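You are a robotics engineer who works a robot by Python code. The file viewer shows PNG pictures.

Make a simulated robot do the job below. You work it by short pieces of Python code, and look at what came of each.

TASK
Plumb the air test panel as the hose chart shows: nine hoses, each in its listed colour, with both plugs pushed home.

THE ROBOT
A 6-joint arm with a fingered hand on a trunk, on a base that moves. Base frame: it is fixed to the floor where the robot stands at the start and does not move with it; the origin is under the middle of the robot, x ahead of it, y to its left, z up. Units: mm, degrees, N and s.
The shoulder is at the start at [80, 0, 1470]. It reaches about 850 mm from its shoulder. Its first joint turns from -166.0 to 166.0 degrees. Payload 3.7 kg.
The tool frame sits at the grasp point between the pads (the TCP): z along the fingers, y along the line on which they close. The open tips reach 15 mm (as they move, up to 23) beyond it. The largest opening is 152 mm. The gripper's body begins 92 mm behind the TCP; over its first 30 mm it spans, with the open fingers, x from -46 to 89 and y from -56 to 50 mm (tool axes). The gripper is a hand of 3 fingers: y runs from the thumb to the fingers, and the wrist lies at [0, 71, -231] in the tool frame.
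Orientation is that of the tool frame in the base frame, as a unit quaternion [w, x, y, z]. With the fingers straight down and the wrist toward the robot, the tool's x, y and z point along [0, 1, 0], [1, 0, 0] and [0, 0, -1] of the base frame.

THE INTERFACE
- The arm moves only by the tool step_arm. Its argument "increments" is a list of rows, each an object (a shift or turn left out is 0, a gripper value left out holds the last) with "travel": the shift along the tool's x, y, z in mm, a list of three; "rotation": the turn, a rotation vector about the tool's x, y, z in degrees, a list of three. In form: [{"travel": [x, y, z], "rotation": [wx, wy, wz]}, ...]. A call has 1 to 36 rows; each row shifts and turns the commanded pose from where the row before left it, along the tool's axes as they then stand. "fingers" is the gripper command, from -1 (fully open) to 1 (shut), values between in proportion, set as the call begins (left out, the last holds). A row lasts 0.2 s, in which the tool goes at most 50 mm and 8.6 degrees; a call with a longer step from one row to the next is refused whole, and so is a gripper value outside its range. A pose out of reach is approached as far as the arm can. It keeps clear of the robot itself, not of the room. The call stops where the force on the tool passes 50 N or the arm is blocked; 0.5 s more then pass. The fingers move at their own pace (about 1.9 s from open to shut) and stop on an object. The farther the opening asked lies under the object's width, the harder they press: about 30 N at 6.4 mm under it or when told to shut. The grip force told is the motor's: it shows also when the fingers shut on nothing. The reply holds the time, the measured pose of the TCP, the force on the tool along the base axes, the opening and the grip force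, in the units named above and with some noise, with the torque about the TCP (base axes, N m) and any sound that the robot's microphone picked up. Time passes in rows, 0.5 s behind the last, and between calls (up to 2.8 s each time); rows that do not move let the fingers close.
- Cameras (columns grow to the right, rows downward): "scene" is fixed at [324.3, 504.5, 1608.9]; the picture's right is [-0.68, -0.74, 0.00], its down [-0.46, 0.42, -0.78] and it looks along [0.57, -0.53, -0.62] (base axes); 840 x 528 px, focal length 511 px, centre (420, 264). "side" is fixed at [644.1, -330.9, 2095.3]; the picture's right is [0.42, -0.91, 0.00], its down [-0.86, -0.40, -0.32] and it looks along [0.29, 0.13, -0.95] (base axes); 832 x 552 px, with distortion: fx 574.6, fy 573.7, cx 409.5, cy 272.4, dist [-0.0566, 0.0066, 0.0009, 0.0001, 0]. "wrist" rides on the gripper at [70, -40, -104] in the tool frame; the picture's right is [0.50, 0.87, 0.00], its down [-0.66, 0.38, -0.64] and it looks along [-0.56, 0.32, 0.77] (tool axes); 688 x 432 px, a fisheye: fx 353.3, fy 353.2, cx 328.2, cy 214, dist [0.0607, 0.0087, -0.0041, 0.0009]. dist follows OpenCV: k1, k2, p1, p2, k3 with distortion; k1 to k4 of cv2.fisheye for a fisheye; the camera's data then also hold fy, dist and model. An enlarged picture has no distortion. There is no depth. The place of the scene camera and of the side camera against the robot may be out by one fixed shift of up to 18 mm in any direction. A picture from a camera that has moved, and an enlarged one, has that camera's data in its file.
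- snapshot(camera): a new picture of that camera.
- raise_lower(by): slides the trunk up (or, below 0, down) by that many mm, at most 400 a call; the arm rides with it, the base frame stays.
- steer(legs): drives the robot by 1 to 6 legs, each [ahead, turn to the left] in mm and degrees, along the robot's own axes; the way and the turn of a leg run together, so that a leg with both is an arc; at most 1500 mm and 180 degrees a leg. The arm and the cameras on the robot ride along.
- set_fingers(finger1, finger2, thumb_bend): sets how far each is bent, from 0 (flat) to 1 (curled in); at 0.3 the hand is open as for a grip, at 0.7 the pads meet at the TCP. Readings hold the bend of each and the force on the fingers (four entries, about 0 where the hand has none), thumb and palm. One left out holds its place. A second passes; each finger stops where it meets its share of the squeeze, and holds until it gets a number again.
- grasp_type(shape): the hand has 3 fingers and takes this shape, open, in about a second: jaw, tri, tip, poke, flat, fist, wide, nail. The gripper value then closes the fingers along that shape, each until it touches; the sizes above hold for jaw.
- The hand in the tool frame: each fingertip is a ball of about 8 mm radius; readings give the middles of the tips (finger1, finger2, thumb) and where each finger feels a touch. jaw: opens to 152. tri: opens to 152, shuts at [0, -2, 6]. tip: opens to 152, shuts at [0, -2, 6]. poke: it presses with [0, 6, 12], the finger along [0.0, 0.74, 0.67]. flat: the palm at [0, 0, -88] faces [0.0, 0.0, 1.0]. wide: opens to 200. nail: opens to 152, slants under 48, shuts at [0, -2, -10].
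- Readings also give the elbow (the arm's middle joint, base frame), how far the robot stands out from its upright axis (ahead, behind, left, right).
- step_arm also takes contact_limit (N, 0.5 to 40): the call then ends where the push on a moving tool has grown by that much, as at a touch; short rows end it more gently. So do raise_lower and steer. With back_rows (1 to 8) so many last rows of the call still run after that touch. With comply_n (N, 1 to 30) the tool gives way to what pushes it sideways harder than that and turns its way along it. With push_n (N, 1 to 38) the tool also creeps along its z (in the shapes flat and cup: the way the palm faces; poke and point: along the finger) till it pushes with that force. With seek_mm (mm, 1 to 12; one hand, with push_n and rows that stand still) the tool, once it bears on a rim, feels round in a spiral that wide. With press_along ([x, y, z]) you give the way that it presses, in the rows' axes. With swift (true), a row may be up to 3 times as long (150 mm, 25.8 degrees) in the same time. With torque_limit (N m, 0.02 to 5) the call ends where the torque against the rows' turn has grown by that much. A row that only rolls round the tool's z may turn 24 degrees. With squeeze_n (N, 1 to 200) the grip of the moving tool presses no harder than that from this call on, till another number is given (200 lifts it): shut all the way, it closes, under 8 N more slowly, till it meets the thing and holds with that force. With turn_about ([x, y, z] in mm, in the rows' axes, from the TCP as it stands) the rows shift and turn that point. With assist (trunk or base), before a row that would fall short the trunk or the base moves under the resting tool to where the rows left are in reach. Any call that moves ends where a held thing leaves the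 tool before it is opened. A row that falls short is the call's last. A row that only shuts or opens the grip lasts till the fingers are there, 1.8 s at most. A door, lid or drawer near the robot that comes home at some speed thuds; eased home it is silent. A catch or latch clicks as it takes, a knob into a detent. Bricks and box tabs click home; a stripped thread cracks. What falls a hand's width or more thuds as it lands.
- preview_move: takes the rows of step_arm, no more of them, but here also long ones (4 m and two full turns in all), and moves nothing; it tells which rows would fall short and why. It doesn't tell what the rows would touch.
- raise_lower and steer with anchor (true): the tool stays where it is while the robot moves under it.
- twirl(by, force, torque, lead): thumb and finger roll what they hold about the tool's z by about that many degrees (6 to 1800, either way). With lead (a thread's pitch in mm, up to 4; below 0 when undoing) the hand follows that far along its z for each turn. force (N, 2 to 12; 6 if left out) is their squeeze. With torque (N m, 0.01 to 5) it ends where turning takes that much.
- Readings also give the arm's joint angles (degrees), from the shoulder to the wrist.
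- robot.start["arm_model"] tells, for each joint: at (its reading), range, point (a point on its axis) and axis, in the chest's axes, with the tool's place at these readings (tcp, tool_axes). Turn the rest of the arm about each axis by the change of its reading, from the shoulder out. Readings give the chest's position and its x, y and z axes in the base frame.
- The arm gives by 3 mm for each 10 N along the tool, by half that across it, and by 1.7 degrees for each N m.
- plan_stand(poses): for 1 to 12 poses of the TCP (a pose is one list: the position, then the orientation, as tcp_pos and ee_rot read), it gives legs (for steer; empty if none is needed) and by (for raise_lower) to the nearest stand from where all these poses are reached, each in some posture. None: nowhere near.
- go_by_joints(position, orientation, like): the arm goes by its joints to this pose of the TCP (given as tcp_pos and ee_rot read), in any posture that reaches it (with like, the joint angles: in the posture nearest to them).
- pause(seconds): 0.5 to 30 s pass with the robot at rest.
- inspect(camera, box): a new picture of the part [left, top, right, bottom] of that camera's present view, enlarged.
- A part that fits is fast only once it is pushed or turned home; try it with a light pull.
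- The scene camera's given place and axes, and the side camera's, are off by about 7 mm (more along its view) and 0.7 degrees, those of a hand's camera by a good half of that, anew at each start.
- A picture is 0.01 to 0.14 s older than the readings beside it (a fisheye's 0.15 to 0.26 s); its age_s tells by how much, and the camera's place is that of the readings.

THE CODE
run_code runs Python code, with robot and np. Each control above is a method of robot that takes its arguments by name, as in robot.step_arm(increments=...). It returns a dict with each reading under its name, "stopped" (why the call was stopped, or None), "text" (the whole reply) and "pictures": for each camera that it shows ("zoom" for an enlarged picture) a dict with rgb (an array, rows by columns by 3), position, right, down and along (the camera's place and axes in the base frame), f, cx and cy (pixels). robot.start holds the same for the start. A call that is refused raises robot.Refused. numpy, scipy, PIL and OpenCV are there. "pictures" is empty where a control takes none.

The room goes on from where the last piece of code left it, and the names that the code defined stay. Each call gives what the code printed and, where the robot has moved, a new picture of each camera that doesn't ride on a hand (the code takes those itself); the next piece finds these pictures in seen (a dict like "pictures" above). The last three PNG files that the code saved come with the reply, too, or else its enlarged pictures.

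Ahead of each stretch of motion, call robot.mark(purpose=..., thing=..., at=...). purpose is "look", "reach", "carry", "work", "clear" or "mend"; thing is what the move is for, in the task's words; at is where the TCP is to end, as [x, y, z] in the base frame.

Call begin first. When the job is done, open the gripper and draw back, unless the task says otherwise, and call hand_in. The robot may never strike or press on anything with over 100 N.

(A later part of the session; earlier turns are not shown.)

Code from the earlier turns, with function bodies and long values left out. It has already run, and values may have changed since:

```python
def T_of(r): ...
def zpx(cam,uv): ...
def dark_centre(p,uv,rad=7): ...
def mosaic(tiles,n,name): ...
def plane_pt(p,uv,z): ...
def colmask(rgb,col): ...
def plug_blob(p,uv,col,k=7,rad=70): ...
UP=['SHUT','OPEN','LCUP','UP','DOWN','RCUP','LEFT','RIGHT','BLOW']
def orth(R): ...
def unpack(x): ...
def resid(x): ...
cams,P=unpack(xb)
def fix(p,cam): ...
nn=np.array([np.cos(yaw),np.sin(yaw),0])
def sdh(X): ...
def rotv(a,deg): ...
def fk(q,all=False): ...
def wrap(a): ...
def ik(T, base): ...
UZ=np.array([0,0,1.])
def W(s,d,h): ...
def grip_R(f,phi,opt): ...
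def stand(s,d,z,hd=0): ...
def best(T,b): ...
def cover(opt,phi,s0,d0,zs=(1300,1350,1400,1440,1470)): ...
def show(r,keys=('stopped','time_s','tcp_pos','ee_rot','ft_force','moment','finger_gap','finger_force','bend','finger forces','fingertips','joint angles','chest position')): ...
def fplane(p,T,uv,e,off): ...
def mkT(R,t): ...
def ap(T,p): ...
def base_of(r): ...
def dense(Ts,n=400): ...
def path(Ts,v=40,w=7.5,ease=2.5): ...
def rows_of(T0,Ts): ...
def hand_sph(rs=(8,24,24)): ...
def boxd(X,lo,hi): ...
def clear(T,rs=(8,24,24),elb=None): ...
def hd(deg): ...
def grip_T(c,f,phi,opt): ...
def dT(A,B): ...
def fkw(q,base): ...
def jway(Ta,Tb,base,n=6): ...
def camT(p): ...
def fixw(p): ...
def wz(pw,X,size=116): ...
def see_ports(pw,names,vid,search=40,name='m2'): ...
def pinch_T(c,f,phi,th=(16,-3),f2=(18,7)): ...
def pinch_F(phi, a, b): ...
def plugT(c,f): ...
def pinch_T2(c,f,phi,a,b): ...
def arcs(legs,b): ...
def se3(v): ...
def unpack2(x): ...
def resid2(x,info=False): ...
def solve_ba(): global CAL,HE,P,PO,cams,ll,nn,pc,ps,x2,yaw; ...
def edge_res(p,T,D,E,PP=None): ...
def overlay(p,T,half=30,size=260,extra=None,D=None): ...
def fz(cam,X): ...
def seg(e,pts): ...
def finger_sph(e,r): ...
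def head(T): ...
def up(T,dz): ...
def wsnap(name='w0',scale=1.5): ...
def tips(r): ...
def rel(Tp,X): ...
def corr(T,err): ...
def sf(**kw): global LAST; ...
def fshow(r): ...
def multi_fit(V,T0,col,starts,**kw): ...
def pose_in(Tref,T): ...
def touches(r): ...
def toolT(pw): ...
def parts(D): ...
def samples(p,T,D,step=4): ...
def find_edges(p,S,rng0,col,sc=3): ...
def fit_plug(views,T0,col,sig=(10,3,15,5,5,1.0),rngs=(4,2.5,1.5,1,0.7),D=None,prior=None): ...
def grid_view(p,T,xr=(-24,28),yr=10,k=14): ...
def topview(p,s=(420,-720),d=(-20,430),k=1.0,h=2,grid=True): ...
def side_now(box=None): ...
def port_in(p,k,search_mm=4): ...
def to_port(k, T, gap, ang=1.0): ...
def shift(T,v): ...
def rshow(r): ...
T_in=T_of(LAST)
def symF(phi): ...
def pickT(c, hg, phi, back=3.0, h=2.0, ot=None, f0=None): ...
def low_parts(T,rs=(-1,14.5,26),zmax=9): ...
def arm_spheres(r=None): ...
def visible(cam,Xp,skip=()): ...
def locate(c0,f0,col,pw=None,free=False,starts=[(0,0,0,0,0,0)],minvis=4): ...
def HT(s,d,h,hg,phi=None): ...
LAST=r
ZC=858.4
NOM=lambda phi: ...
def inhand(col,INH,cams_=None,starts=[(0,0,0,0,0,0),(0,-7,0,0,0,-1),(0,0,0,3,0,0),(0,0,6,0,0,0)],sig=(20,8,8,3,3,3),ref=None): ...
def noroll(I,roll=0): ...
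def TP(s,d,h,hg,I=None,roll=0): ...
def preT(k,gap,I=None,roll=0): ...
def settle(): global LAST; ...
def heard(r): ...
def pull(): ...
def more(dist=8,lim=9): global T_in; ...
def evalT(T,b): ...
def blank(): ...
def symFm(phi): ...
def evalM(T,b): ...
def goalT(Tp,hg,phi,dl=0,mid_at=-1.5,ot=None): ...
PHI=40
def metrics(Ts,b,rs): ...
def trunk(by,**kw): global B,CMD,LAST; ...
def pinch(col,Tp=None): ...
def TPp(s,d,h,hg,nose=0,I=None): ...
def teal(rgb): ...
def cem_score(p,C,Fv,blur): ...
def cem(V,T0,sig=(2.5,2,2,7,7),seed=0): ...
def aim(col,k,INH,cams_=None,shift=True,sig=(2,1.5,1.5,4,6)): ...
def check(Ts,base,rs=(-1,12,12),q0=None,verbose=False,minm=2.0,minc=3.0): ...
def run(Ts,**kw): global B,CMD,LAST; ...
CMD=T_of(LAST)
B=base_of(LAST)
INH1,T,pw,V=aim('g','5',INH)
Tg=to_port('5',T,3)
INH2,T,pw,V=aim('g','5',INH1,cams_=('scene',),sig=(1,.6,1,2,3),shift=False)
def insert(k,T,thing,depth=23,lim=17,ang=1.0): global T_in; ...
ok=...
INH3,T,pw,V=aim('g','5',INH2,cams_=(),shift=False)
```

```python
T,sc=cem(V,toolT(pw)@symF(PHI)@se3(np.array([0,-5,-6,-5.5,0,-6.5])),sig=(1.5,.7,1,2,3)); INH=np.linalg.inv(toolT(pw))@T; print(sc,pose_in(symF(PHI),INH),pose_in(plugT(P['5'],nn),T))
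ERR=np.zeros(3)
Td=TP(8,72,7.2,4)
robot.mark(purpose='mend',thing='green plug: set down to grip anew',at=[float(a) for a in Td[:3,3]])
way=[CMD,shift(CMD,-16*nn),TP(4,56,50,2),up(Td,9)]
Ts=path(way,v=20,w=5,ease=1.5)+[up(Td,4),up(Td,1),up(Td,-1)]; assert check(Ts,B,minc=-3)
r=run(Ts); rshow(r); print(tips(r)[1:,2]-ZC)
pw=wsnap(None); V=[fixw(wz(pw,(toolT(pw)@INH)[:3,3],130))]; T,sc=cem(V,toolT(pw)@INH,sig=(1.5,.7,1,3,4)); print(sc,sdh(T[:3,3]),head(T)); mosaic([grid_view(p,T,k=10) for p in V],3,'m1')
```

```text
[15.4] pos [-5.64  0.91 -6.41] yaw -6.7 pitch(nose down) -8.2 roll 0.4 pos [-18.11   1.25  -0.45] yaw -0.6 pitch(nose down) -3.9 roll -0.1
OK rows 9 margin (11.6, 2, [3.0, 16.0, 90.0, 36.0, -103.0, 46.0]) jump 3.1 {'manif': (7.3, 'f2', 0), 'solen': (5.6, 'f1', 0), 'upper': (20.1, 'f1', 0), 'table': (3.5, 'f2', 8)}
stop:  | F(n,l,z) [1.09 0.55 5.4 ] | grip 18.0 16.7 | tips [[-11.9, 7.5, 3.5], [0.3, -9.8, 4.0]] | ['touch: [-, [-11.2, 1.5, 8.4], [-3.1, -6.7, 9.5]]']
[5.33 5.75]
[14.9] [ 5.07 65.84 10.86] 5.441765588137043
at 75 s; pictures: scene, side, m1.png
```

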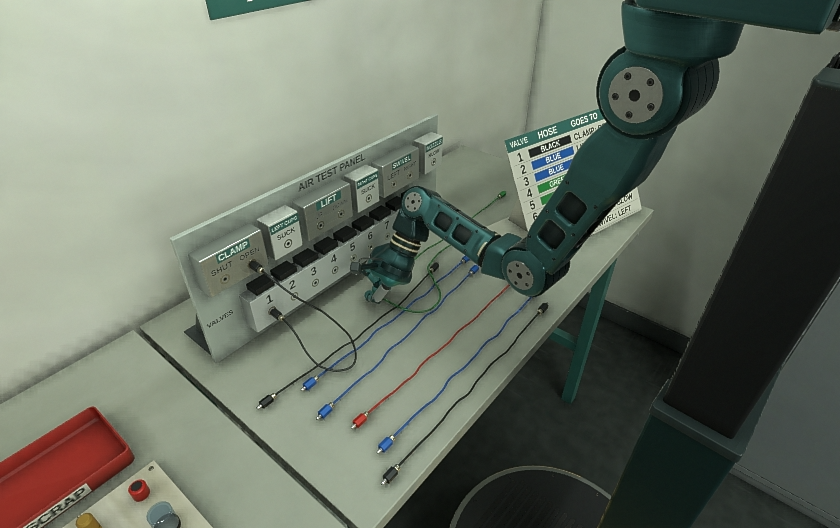

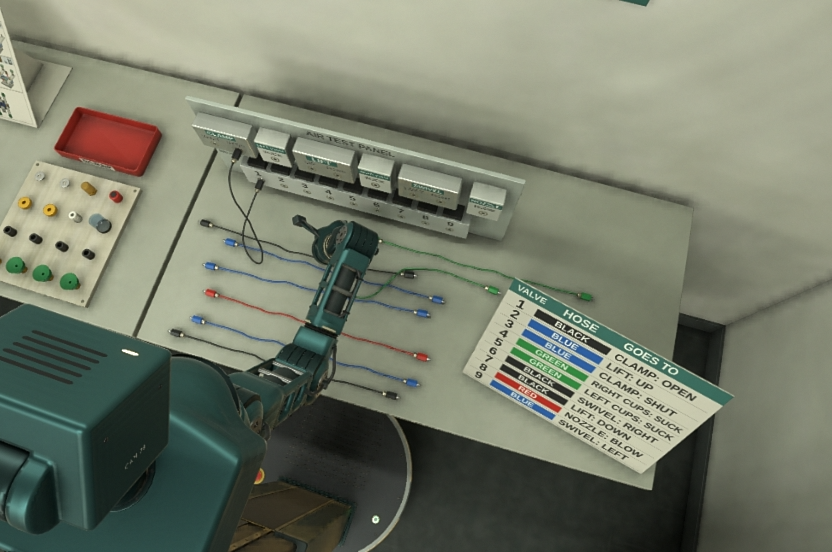

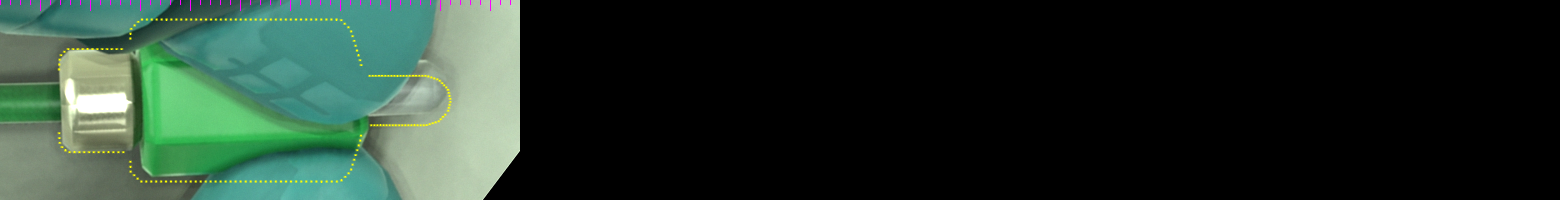

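```python
r=sf(finger2=0.665,thumb_bend=0.565); rshow(r); OPEN_T=np.array(r['fingertips'][1:])
pw=wsnap(None); c0=T[:3,3].copy()
Tp,t=locate(c0,hd(5),'g',pw=pw,starts=[(0,0,y,0,a,0) for y in(0,12) for a in(0,3)],minvis=6); mosaic(t,3,'m1')
Tp=plugT(Tp[:3,3],hd(head(Tp))); print(rel(Tp,tips(r))[1:])
```

```text
stop:  | F(n,l,z) [ 0.64 -0.49  3.8 ] | grip 3.8 0.0 | tips [[-12.4, 7.7, 6.1], [-0.5, -36.2, -3.6]] | ['mean force: [-0.04, -0.46, 5.22]', 'touch: [-, [-12.6, 2.2, 14.6], -]']
plug at [12.88 66.45  7.15] heading -1.6 roll,pitch [-13.84  -3.81] [] [104] [0.21]
[[  9.03 -19.24   4.72]
 [-14.64  20.77   6.25]]
at 76 s; pictures: scene, side, m1.png
```

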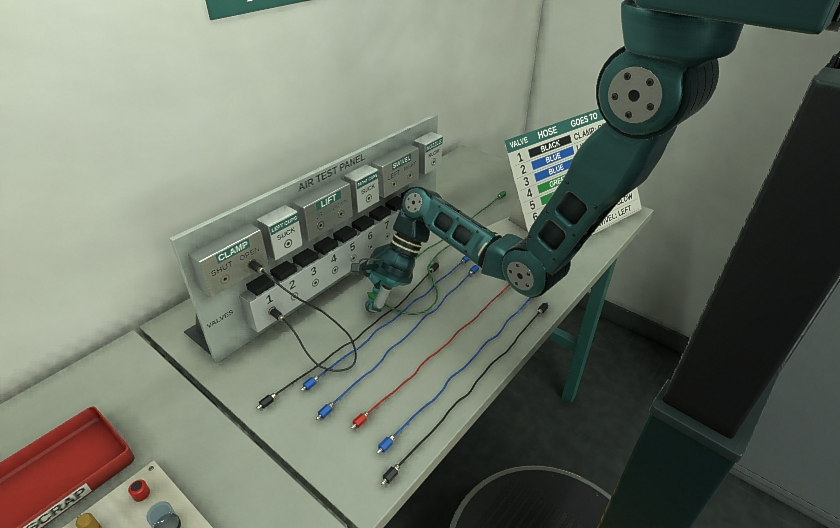

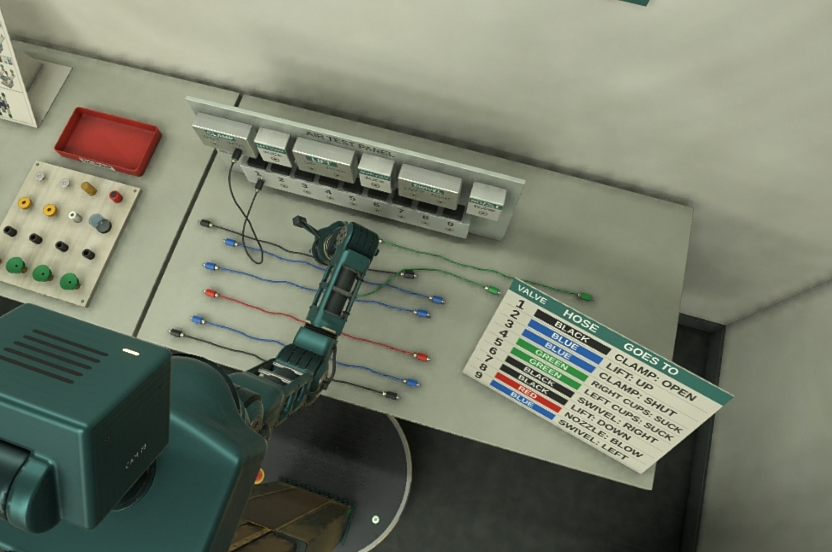

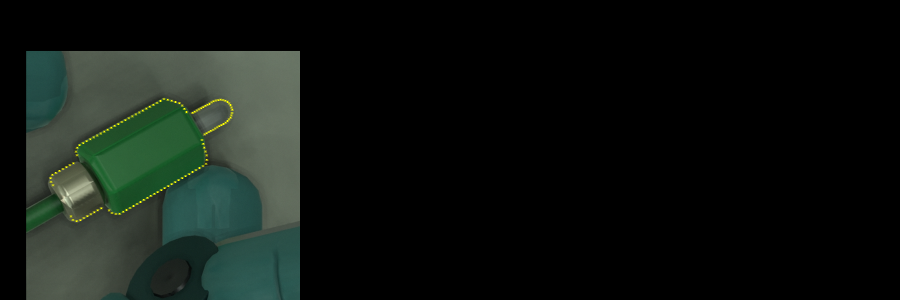

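```python
PHI=47; OT=np.array([[-13.3,7.7,6.3],[0,-28,1.]])
Tg=goalT(Tp,head(Tp)-10,PHI,mid_at=-4.5,ot=OT); print(rel(Tp,ap(Tg,OT)))
E0=(CMD[:3,3]-T_of(LAST)[:3,3]); print(E0)
off=np.array([E0[0],E0[1],0])
Ts=path([CMD,up(CMD,8),shift(up(Tg,7),off)],v=8,w=5,ease=1); assert check(Ts,B,(-1,15,28))
r=run(Ts); rshow(r); OPEN_T=np.array(r['fingertips'][1:])
def descend(Tp,hg,phi,mid_at=-4.5,dl=0,pre=3.0):
    global OPEN_T
    OPEN_T=np.array(LAST['fingertips'][1:]); err=T_of(LAST)[:3,3]-CMD[:3,3]
    Tg=corr(goalT(Tp,hg,phi,dl=dl,mid_at=mid_at),err); h=CMD[2,3]-Tg[2,3]
    Ts=(path([CMD,up(Tg,10)],v=10,ease=1) if h>14 else [])+[up(Tg,4),up(Tg,0),up(Tg,-pre)]
    r=run(Ts); rshow(r); t=rel(Tp,tips(r))[1:]; print('tips at plug',t.round(1).tolist()); return t
t=descend(Tp,head(Tp)-10,PHI)
def pinch(col,th=0.72):
    r=sf(finger2=0.78,thumb_bend=th); rshow(r)
    return held()
def held(I0=None,sig=(3,.8,1.3,5,5)):
    pw=wsnap(None); Tt=toolT(pw); I0=symF(PHI)@mkT(np.eye(3),[4.5,0,-5.7]) if I0 is None else noroll(I0)
    V=[fixw(wz(pw,(Tt@I0)[:3,3],130))]; R_=[cem(V,Tt@I0,sig,seed=s_) for s_ in(0,1)]; T,sc=max(R_,key=lambda a:a[1][0]); I=np.linalg.inv(Tt)@T
    print('held',sc,'vs sym',pose_in(symF(PHI),I)[:-9],'| at',sdh(T[:3,3]),round(head(T),1)); mosaic([grid_view(V[0],T,k=10)],1,'m1'); return I,T,pw,V
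INH,T,pw,V=pinch('g')
```

```text
[[ -3.73 -19.51   3.97]
 [ -5.27  18.91   2.95]]
[-4.21  1.86 -0.83]
OK rows 8 margin (16.8, 0, [3.0, 13.0, 85.0, 35.0, -98.0, 40.0]) jump 6.0 {'table': (6.4, 'f2', 0)}
stop:  | F(n,l,z) [ 0.21  0.78 -0.1 ] | grip 0.0 0.0 | tips [[-14.1, 8.1, 5.5], [0.1, -30.4, -3.5]] | []
stop:  | F(n,l,z) [-0.33 -0.16  4.4 ] | grip 3.5 0.5 | tips [[-13.0, 7.1, 6.2], [0.1, -30.4, -3.5]] | ['touch: [-, [-18.3, 4.5, 12.5], [-5.0, -36.0, 3.2]]']
tips at plug [[-2.5, -19.9, 3.4], [-7.5, 20.7, 4.4]]
stop:  | F(n,l,z) [-1.02  2.06  7.6 ] | grip 16.5 18.5 | tips [[-8.0, 4.5, 5.4], [-0.6, -17.8, 7.4]] | ['mean force: [-1.84, 0.76, 6.38]', 'touch: [-, [-8.1, -0.8, 10.7], [-4.3, -14.7, 9.7]]']
held [20.2] vs sym pos [ 2.94  3.08 -7.24] yaw 5.5 pitch(nose down) -1.4  | at [11.48 65.09  7.17] -6.1
at 81 s; pictures: scene, side, m1.png
```

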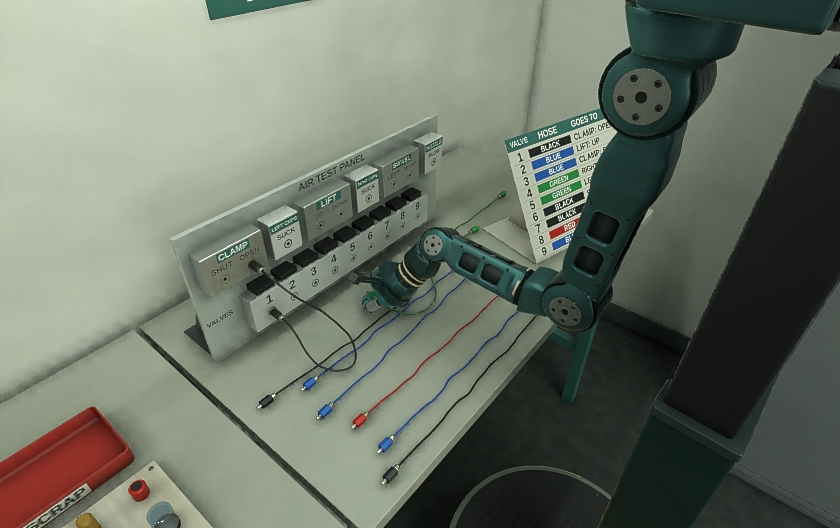

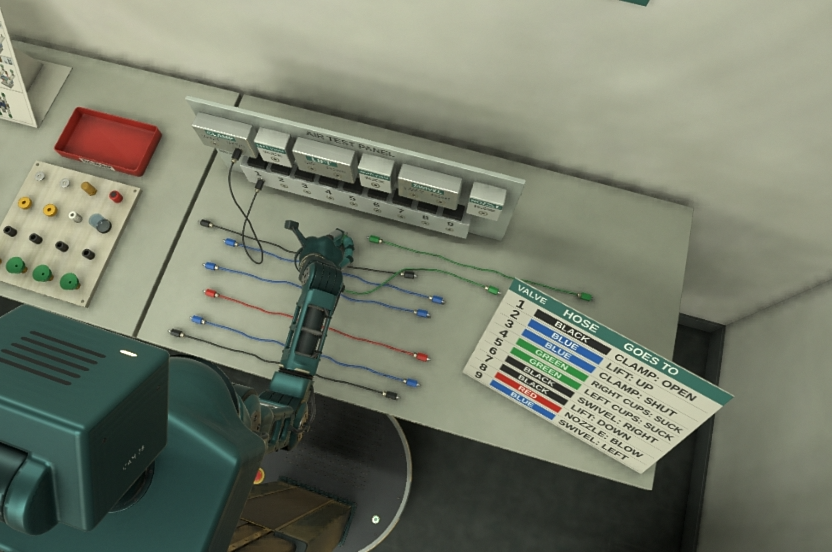

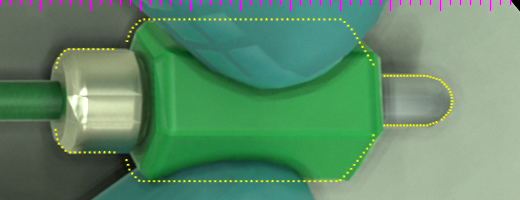

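```python
r=settle(); rshow(r); print(r['bend'],r['finger_force']); INH,T,pw,V=held(INH)
```

```text
stop:  | F(n,l,z) [-1.64  1.95  7.6 ] | grip 16.6 18.3 | tips [[-7.6, 4.0, 5.2], [-0.6, -17.8, 7.4]] | ['mean force: [-2.07, 1.69, 8.3]', 'touch: [-, [-8.0, -0.4, 11.2], [-3.6, -15.0, 9.3]]']
[1.0, 0.7, 0.35] 17.1
held [20.7] vs sym pos [ 2.77  3.46 -6.75] yaw 5.3 pitch(nose down) -0.7  | at [11.85 65.13  7.65] -6.4
at 81 s; pictures: scene, side, m1.png
```

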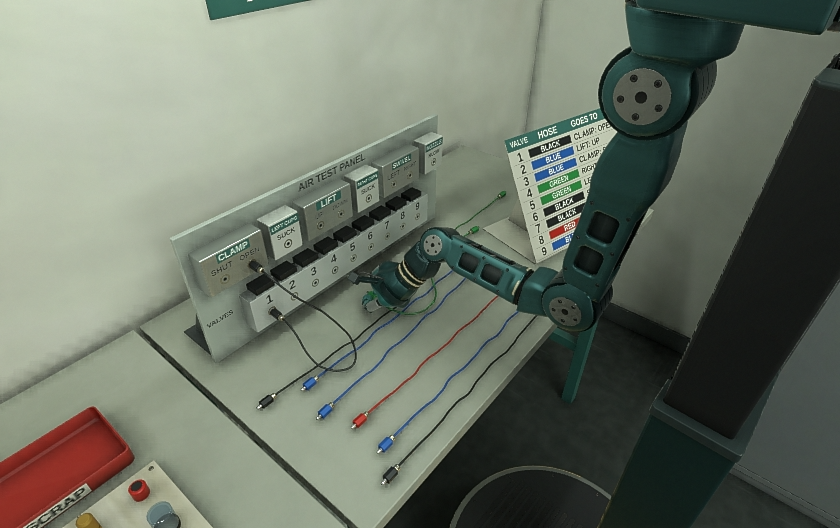

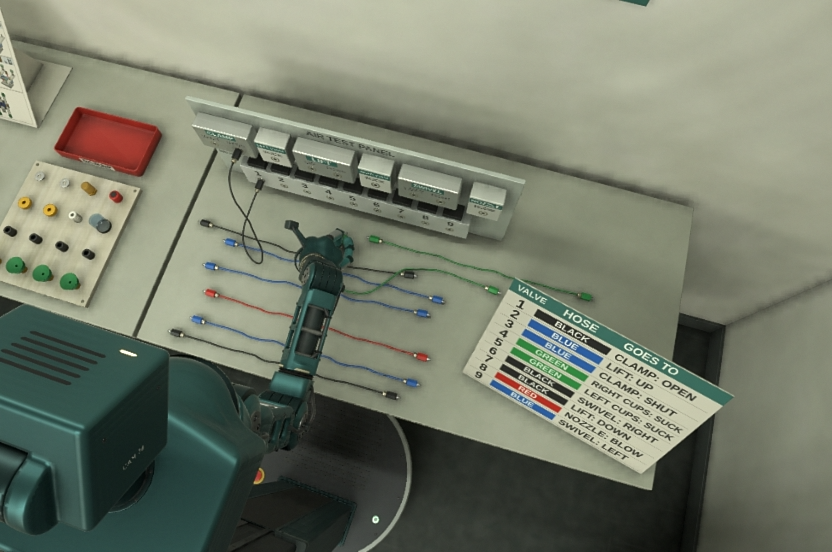

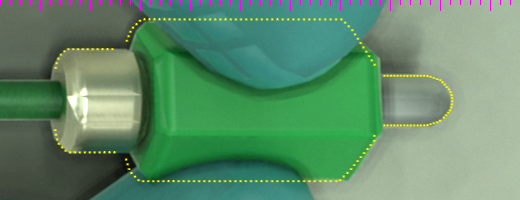

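```python
r=sf(thumb_bend=0.8); rshow(r); print(r['bend'],r['finger_force']); INH,T,pw,V=held(INH)
```

```text
stop:  | F(n,l,z) [ 2.05 -1.91  8.2 ] | grip 1.7 9.5 | tips [[-0.9, 0.5, 1.6], [-0.4, -25.9, 3.7]] | ['mean force: [0.37, -1.7, 9.47]', 'touch: [-, [-2.2, -5.1, 6.8], [-4.6, -28.9, 9.0]]']
[1.0, 0.74, 0.38] 5.4
held [13.2] vs sym pos [-2.44  3.18 -7.76] yaw 3.1 pitch(nose down) 8.4  | at [ 9.25 67.63  7.  ] -8.8
at 83 s; pictures: scene, side, m1.png
```

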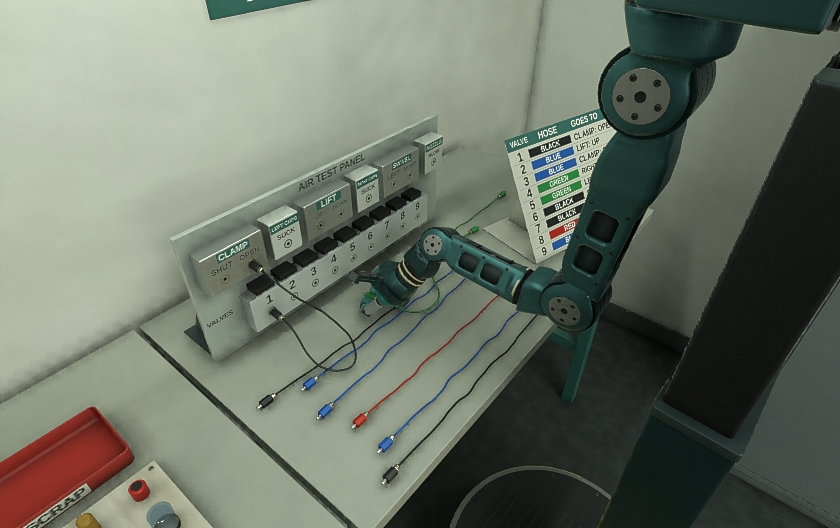

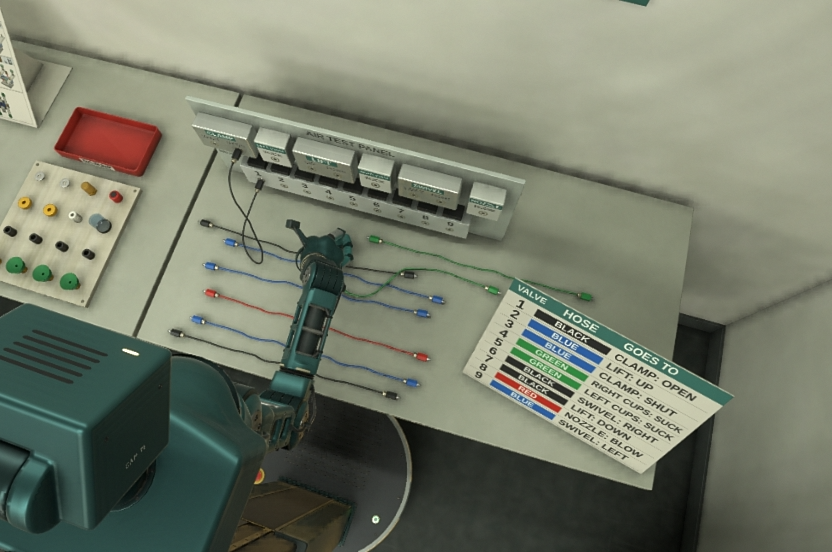

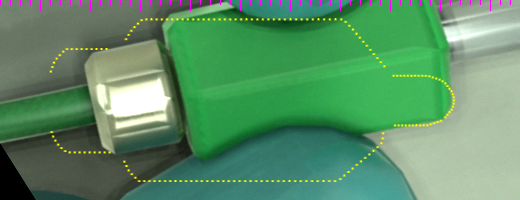

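```python
r=sf(finger2=0.68,thumb_bend=0.575); rshow(r); print(r['bend'])
r=run([up(CMD,5),up(CMD,9),up(CMD,9),up(CMD,9)]); rshow(r); print(r['bend'],tips(r)[1:,2]-ZC)
pw=wsnap(None)
Tp,t=locate(T[:3,3]+3*nn,hd(0),'g',pw=pw,starts=[(0,0,y,0,a,0) for y in(-12,0,12) for a in(-4,0,4)],minvis=6); mosaic(t,3,'m1')
Tp=plugT(Tp[:3,3],hd(head(Tp))); print(rel(Tp,tips(r))[1:])
```

```text
stop:  | F(n,l,z) [-2.18  0.31  6.6 ] | grip 7.3 0.3 | tips [[-14.0, 7.4, 7.8], [0.5, -15.9, -1.8]] | ['mean force: [-0.1, 0.58, 7.53]', 'touch: [-, [-16.1, 4.5, 15.4], [-4.5, -12.9, 6.0]]']
[1.0, 0.65, 0.62]
stop:  | F(n,l,z) [-0.21 -0.07 -0.2 ] | grip 0.0 0.1 | tips [[-12.1, 6.5, 7.6], [0.5, -15.9, -1.8]] | ['mean force: [0.07, -0.05, -0.03]']
[1.0, 0.67, 0.62] [ 6.64 12.75]
plug at [11.87 64.31  7.13] heading -5.4 roll,pitch [ 5.36 -0.5 ] [] [71] [0.14]
[[  0.36 -15.76   9.61]
 [ -3.79  10.59  15.72]]
at 86 s; pictures: scene, side, m1.png
```

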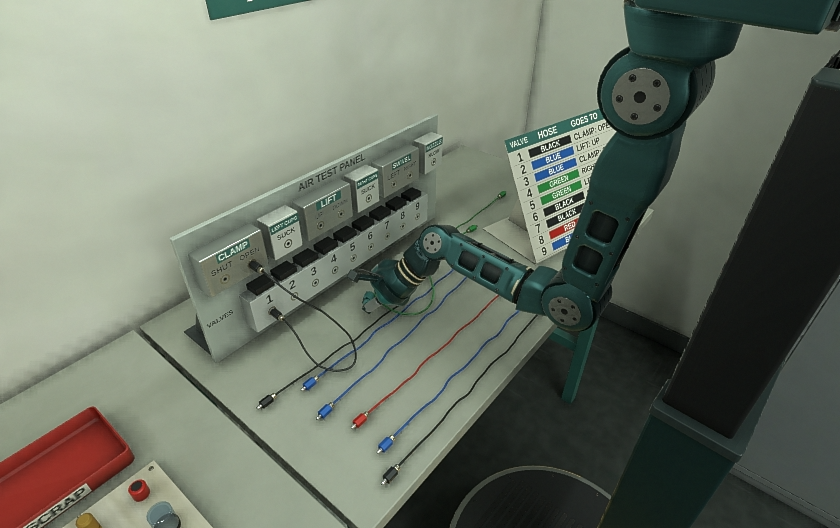

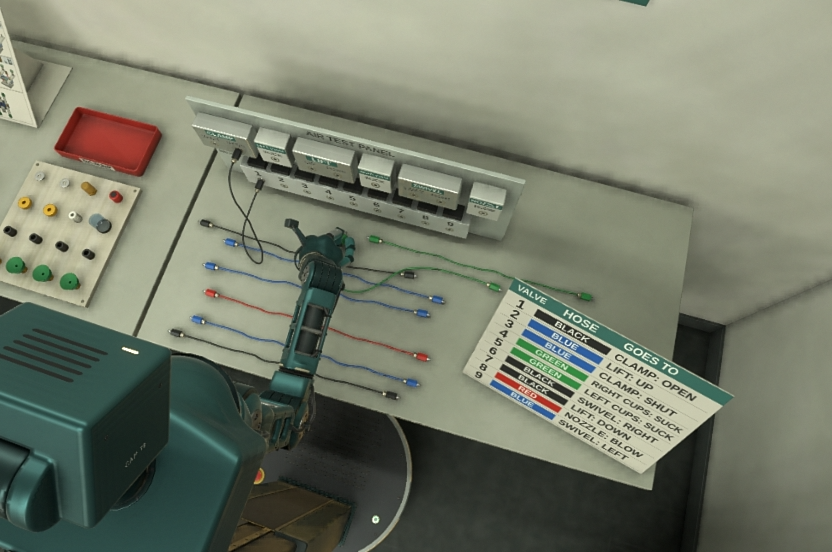

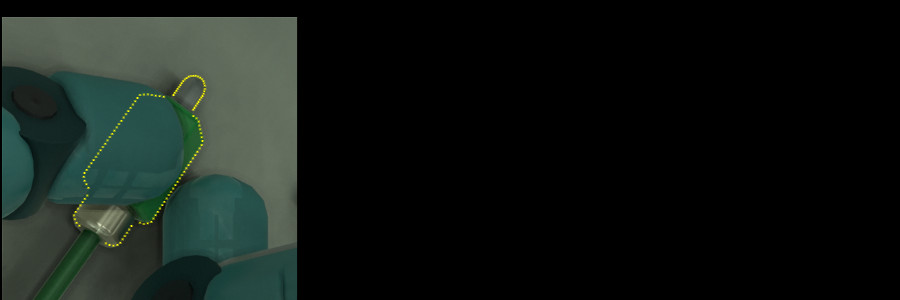

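```python
r=sf(thumb_bend=0.575); rshow(r); print(r['bend']); print(rel(Tp,tips(r))[1:])
pw=wsnap(scale=1)
```

```text
stop:  | F(n,l,z) [-0.26  0.34 -0.5 ] | grip 0.0 0.2 | tips [[-11.0, 6.0, 6.3], [0.6, -25.1, 0.1]] | ['mean force: [0.11, -0.21, 0.09]']
[1.0, 0.68, 0.58]
[[ -0.01 -14.72  10.9 ]
 [ -4.49  18.75  11.01]]
at 87 s; pictures: scene, side, w0.png
```

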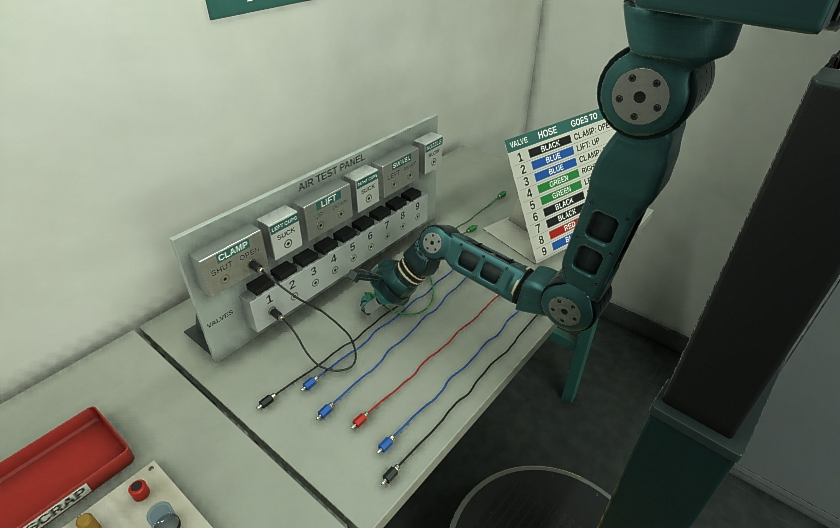

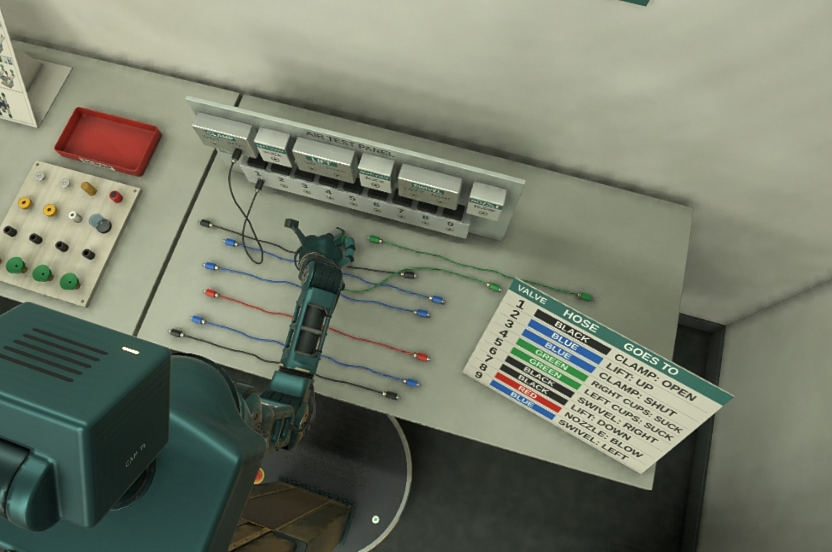

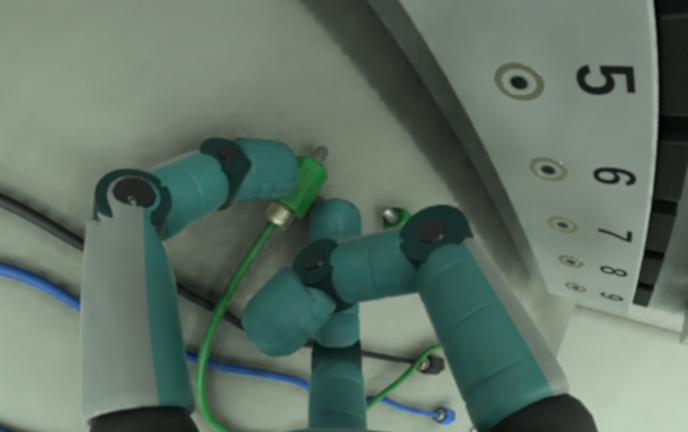

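```python
t=descend(Tp,head(Tp)-16,PHI,mid_at=-4.0,pre=1.5)
r=sf(finger2=0.78,thumb_bend=0.665); rshow(r); print(r['bend']); INH,T,pw,V=held()
```

```text
Traceback (most recent call last):
  File "code81", line 2, in <module>
    t=descend(Tp,head(Tp)-16,PHI,mid_at=-4.0,pre=1.5)
  File "code76", line 13, in descend
    r=run(Ts); rshow(r); t=rel(Tp,tips(r))[1:]; print('tips at plug',t.round(1).tolist()); return t
  File "code69", line 21, in run
    r=robot.step_arm(increments=rows_of(CMD,part),**kw); LAST=r; LOG.append(r); B=base_of(r)
Refused: row 1 steps farther than a row can; nothing moved
at 88 s; pictures: scene, side
```

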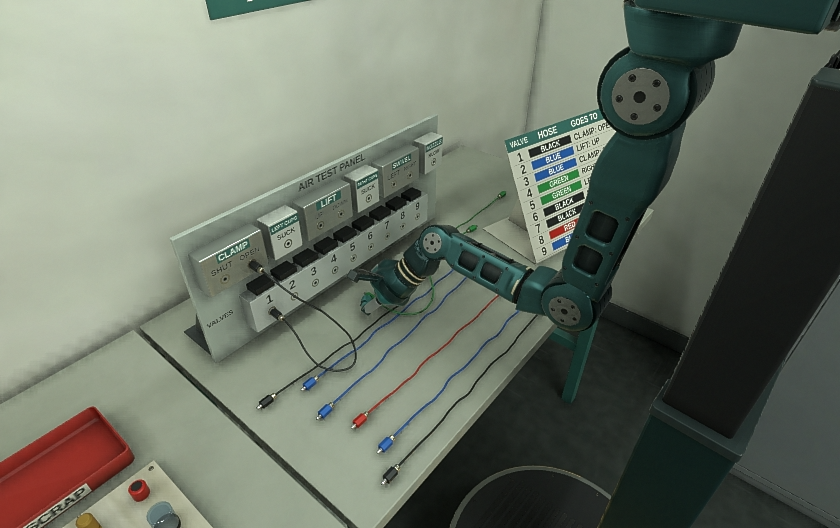

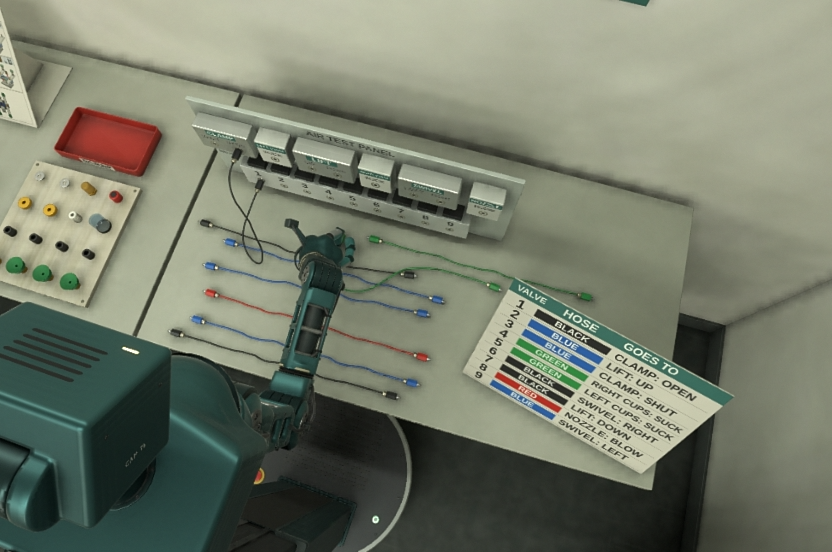

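```python
def descend(Tp,hg,phi,mid_at=-4.0,dl=0,pre=1.5):
    global OPEN_T
    OPEN_T=np.array(LAST['fingertips'][1:]); err=T_of(LAST)[:3,3]-CMD[:3,3]
    Tg=corr(goalT(Tp,hg,phi,dl=dl,mid_at=mid_at),err); h=CMD[2,3]-Tg[2,3]
    Ts=path([CMD,up(Tg,min(10,max(6,h)))],v=10,w=6,ease=1)+[up(Tg,3.5),up(Tg,0),up(Tg,-pre)]
    r=run(Ts); rshow(r); t=rel(Tp,tips(r))[1:]; print('tips at plug',t.round(1).tolist()); return t
t=descend(Tp,head(Tp)-14,PHI,mid_at=-4.0,pre=1.5)
r=sf(finger2=0.78,thumb_bend=0.665); rshow(r); print(r['bend']); INH,T,pw,V=held()
```

```text
stop:  | F(n,l,z) [-2.05 -0.92  5.1 ] | grip 4.6 1.3 | tips [[-8.9, 5.4, 6.3], [0.2, -22.7, -1.8]] | ['touch: [-, [-15.9, 3.9, 10.9], [-5.9, -25.8, 3.6]]']
tips at plug [[-4.4, -16.8, 3.2], [-7.1, 13.7, 4.1]]
stop:  | F(n,l,z) [-2.1   1.61  6.8 ] | grip 12.8 14.7 | tips [[-8.9, 5.4, 6.3], [-0.5, -17.9, 3.0]] | ['mean force: [-1.63, 0.62, 5.99]', 'touch: [-, [-9.3, -0.3, 7.0], [-3.9, -14.2, 5.4]]']
[1.0, 0.69, 0.64]
held [14.5] vs sym pos [ 0.89 -1.58 -3.68] yaw 2.7 pitch(nose down) 2.2 | at [ 3.88 70.45  7.91] -16.7
at 91 s; pictures: scene, side, m1.png
```

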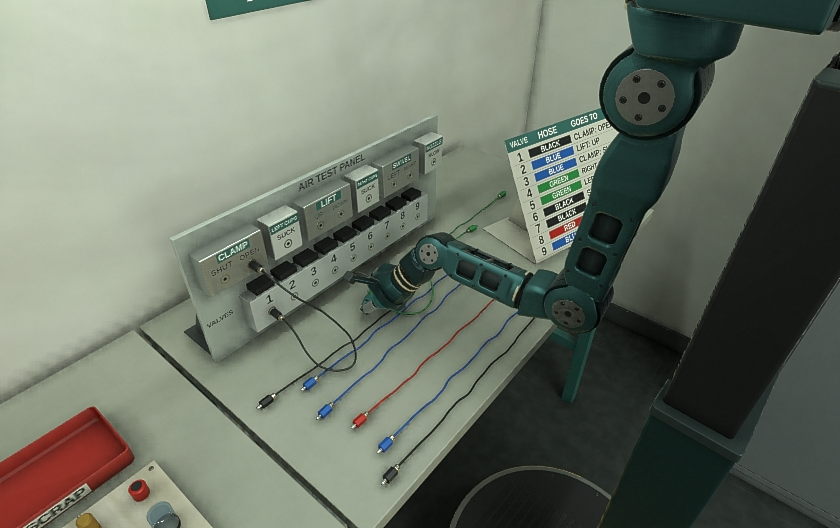

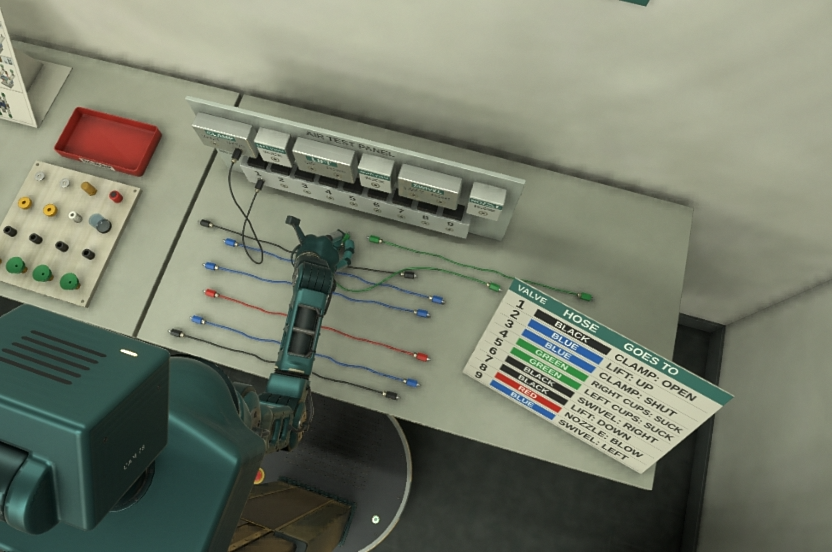

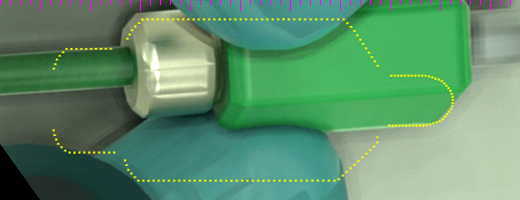

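```python
robot.mark(purpose='carry',thing='green hose, first plug to valve 5',at=[float(a) for a in P['5']-40*nn])
r=run([up(CMD,a) for a in(3,7,12,16,16,16,16)]); rshow(r); print(r['bend'])
INH,T,pw,V=held(symF(PHI)@se3(np.array([0,0,8,7,2.5,-4.])),sig=(3,1.5,2,6,6))
```

```text
stop:  | F(n,l,z) [-0.11 -0.09 -0.7 ] | grip 8.5 8.1 | tips [[-7.3, 3.9, 3.8], [0.0, -16.9, 3.6]] | ['mean force: [-0.25, 0.33, 0.11]', 'touch: [-, [-7.5, -1.2, 9.6], [-2.4, -13.8, 7.1]]']
[1.0, 0.71, 0.65]
held [18.7] vs sym pos [ 7.67  5.71 -5.32] yaw 11.4 pitch(nose down) -4.4  | at [ 8.02 61.15 20.42] -8.2
at 92 s; pictures: scene, side, m1.png
```

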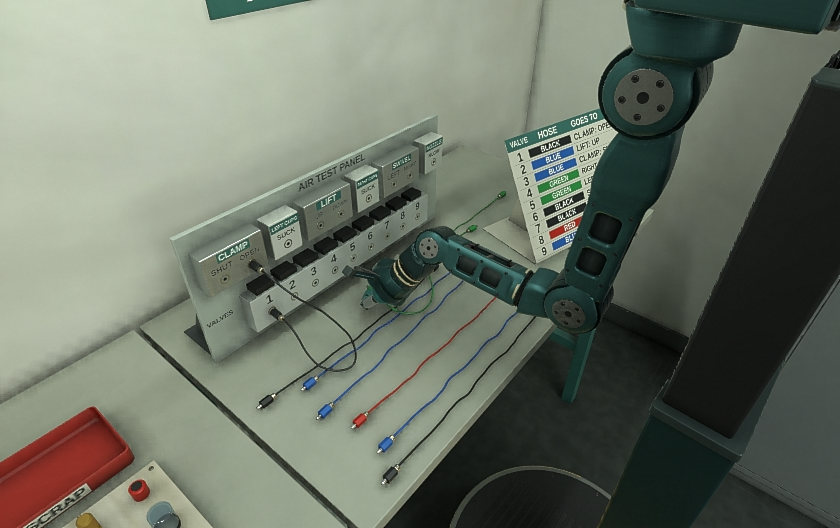

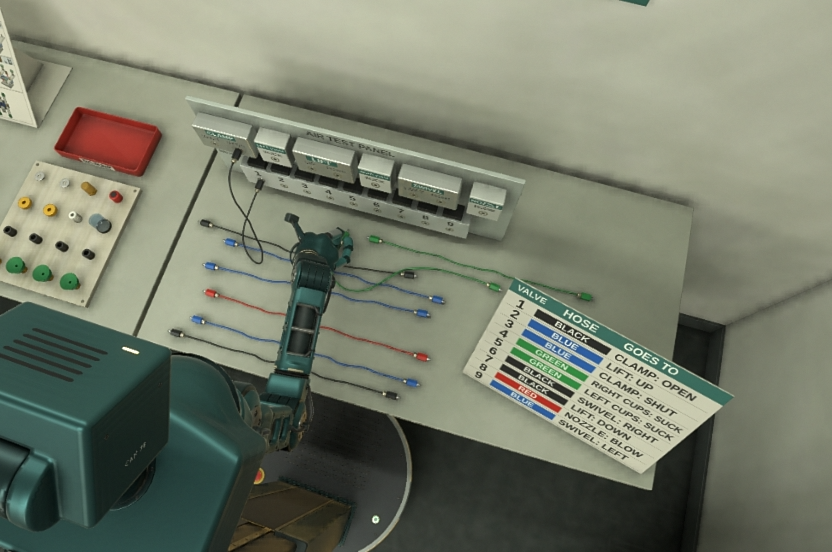

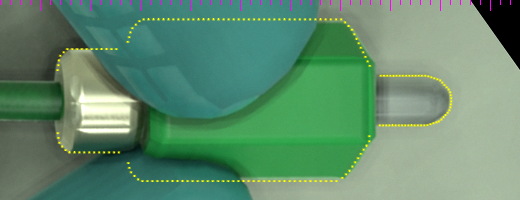

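```python
r=sf(thumb_bend=0.70); rshow(r); print(r['bend']); INH,T,pw,V=held(INH,sig=(2,1.5,2,6,6))
```

```text
stop:  | F(n,l,z) [ 0.03 -0.51 -0.4 ] | grip 13.0 13.0 | tips [[-9.5, 5.1, 6.0], [-0.8, -13.2, 5.9]] | ['mean force: [-0.09, -0.23, -0.01]', 'touch: [-, [-10.4, 0.1, 11.0], [-3.4, -10.6, 10.6]]']
[1.0, 0.69, 0.69]
held [17.5] vs sym pos [ 7.04  4.63 -3.18] yaw -2.5 pitch(nose down) -7.0 | at [ 7.23 62.1  22.45] -22.0
at 93 s; pictures: scene, side, m1.png
```

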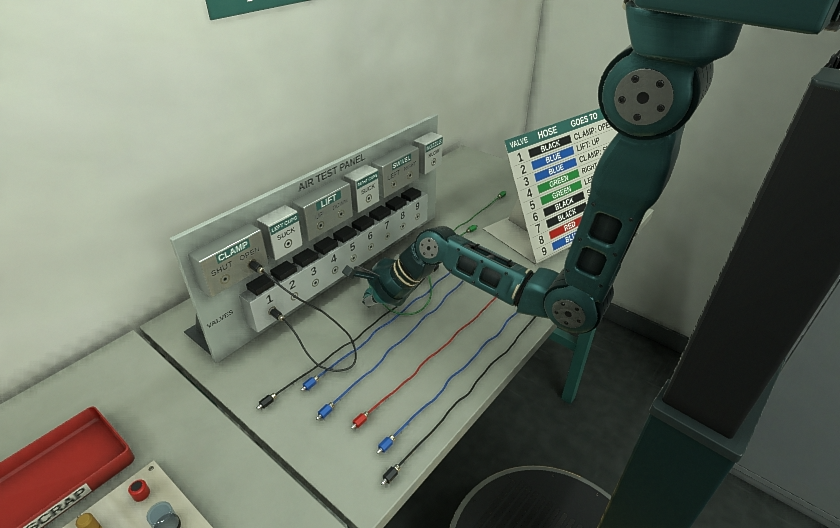

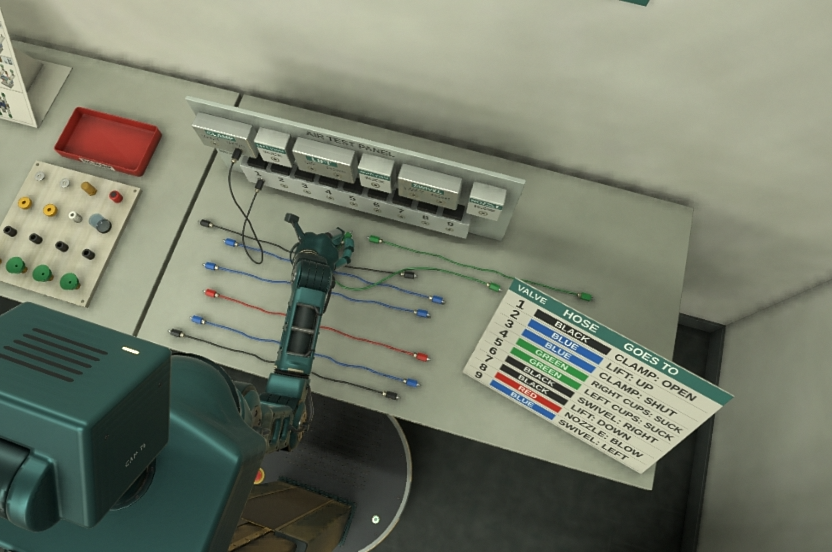

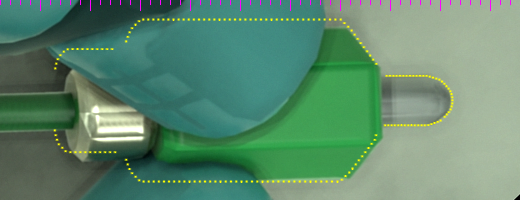

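```python
r=sf(thumb_bend=0.78); rshow(r); print(r['bend']); INH,T,pw,V=held(symF(PHI)@se3(np.array([0,-5,-3,7,0.5,-7.])),sig=(2,.7,1.5,6,6))
print(rel(INH,touches(r)),rel(INH,r['fingertips'][1:]))
mosaic([grid_view(V[0],T,k=10),grid_view(fz('side',T[:3,3]),T,k=10),grid_view(fz('scene',T[:3,3]),T,k=10)],3,'m1')
```

```text
stop:  | F(n,l,z) [-0.03 -0.2   0.2 ] | grip 17.0 18.7 | tips [[-9.5, 5.1, 6.0], [0.1, -9.5, 7.1]] | ['mean force: [0.11, -0.2, 0.12]', 'touch: [-, [-9.6, 2.2, 10.2], [-3.9, -7.5, 11.5]]']
[1.0, 0.68, 0.71]
held [16.3] vs sym pos [ 9.72  0.59 -6.36] yaw -8.5 pitch(nose down) -9.7 | at [ 2.52 60.98 19.32] -28.1
[[-3.88 -7.97  3.76]
 [-4.68  3.29  2.82]] [[ -4.82 -10.62   8.02]
 [ -5.92   6.86   7.83]]
at 94 s; pictures: scene, side, m1.png
```

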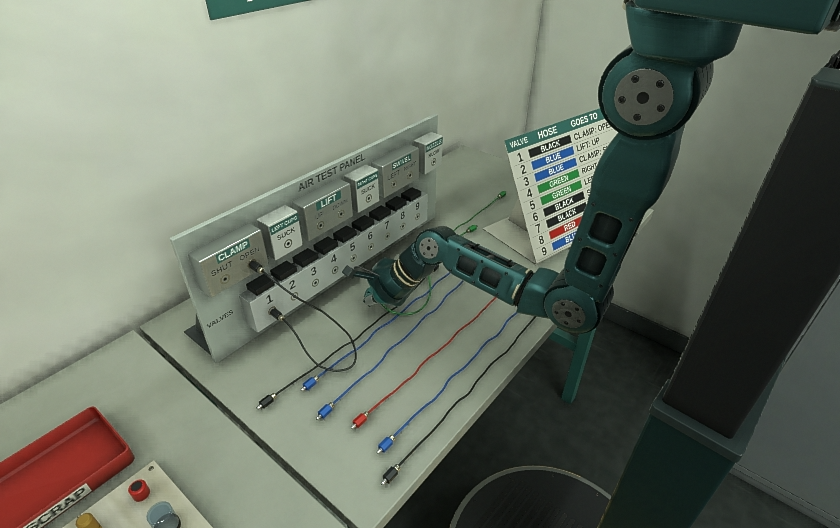

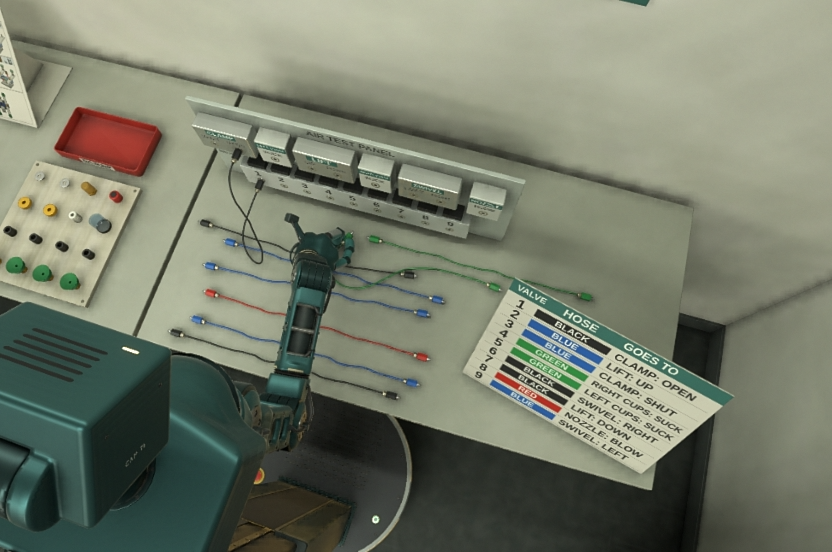

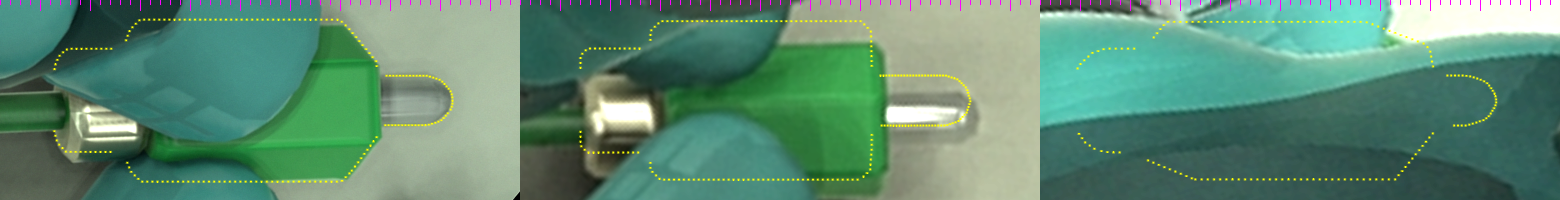

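```python
robot.mark(purpose='mend',thing='green plug: seat it deeper in the pinch',at=[float(a) for a in T_of(LAST)[:3,3]-16*UZ])
print(tips(LAST)[1:,2]-ZC)
r=run([up(CMD,-a) for a in(5,10,14,18,22,25,25)]); rshow(r); print(tips(r)[1:,2]-ZC,r['bend'])
INH,T,pw,V=held(symF(PHI)@se3(np.array([0,-2,-5,8,0,-5.5])),sig=(2,.7,1.5,6,6)); print(rel(INH,touches(r)),rel(INH,r['fingertips'][1:]))
```

```text
[14.18 14.16]
stop:  | F(n,l,z) [-2.59 -0.44 26.2 ] | grip 33.9 30.7 | tips [[-10.7, 6.0, 5.5], [0.1, -9.5, 7.1]] | ['touch: [-, [-9.5, 1.7, 7.8], [-4.1, -8.4, 8.2]]']
[5.18 5.49] [1.0, 0.69, 0.71]
held [15.3] vs sym pos [ 8.44  0.16 -6.06] yaw -7.0 pitch(nose down) -3.1 | at [ 2.37 61.3   9.19] -26.5
[[-5.12 -7.06  4.43]
 [-6.49  4.31  3.9 ]] [[ -5.38 -11.45   6.85]
 [ -5.41   7.51   6.84]]
at 96 s; pictures: scene, side, m1.png
```

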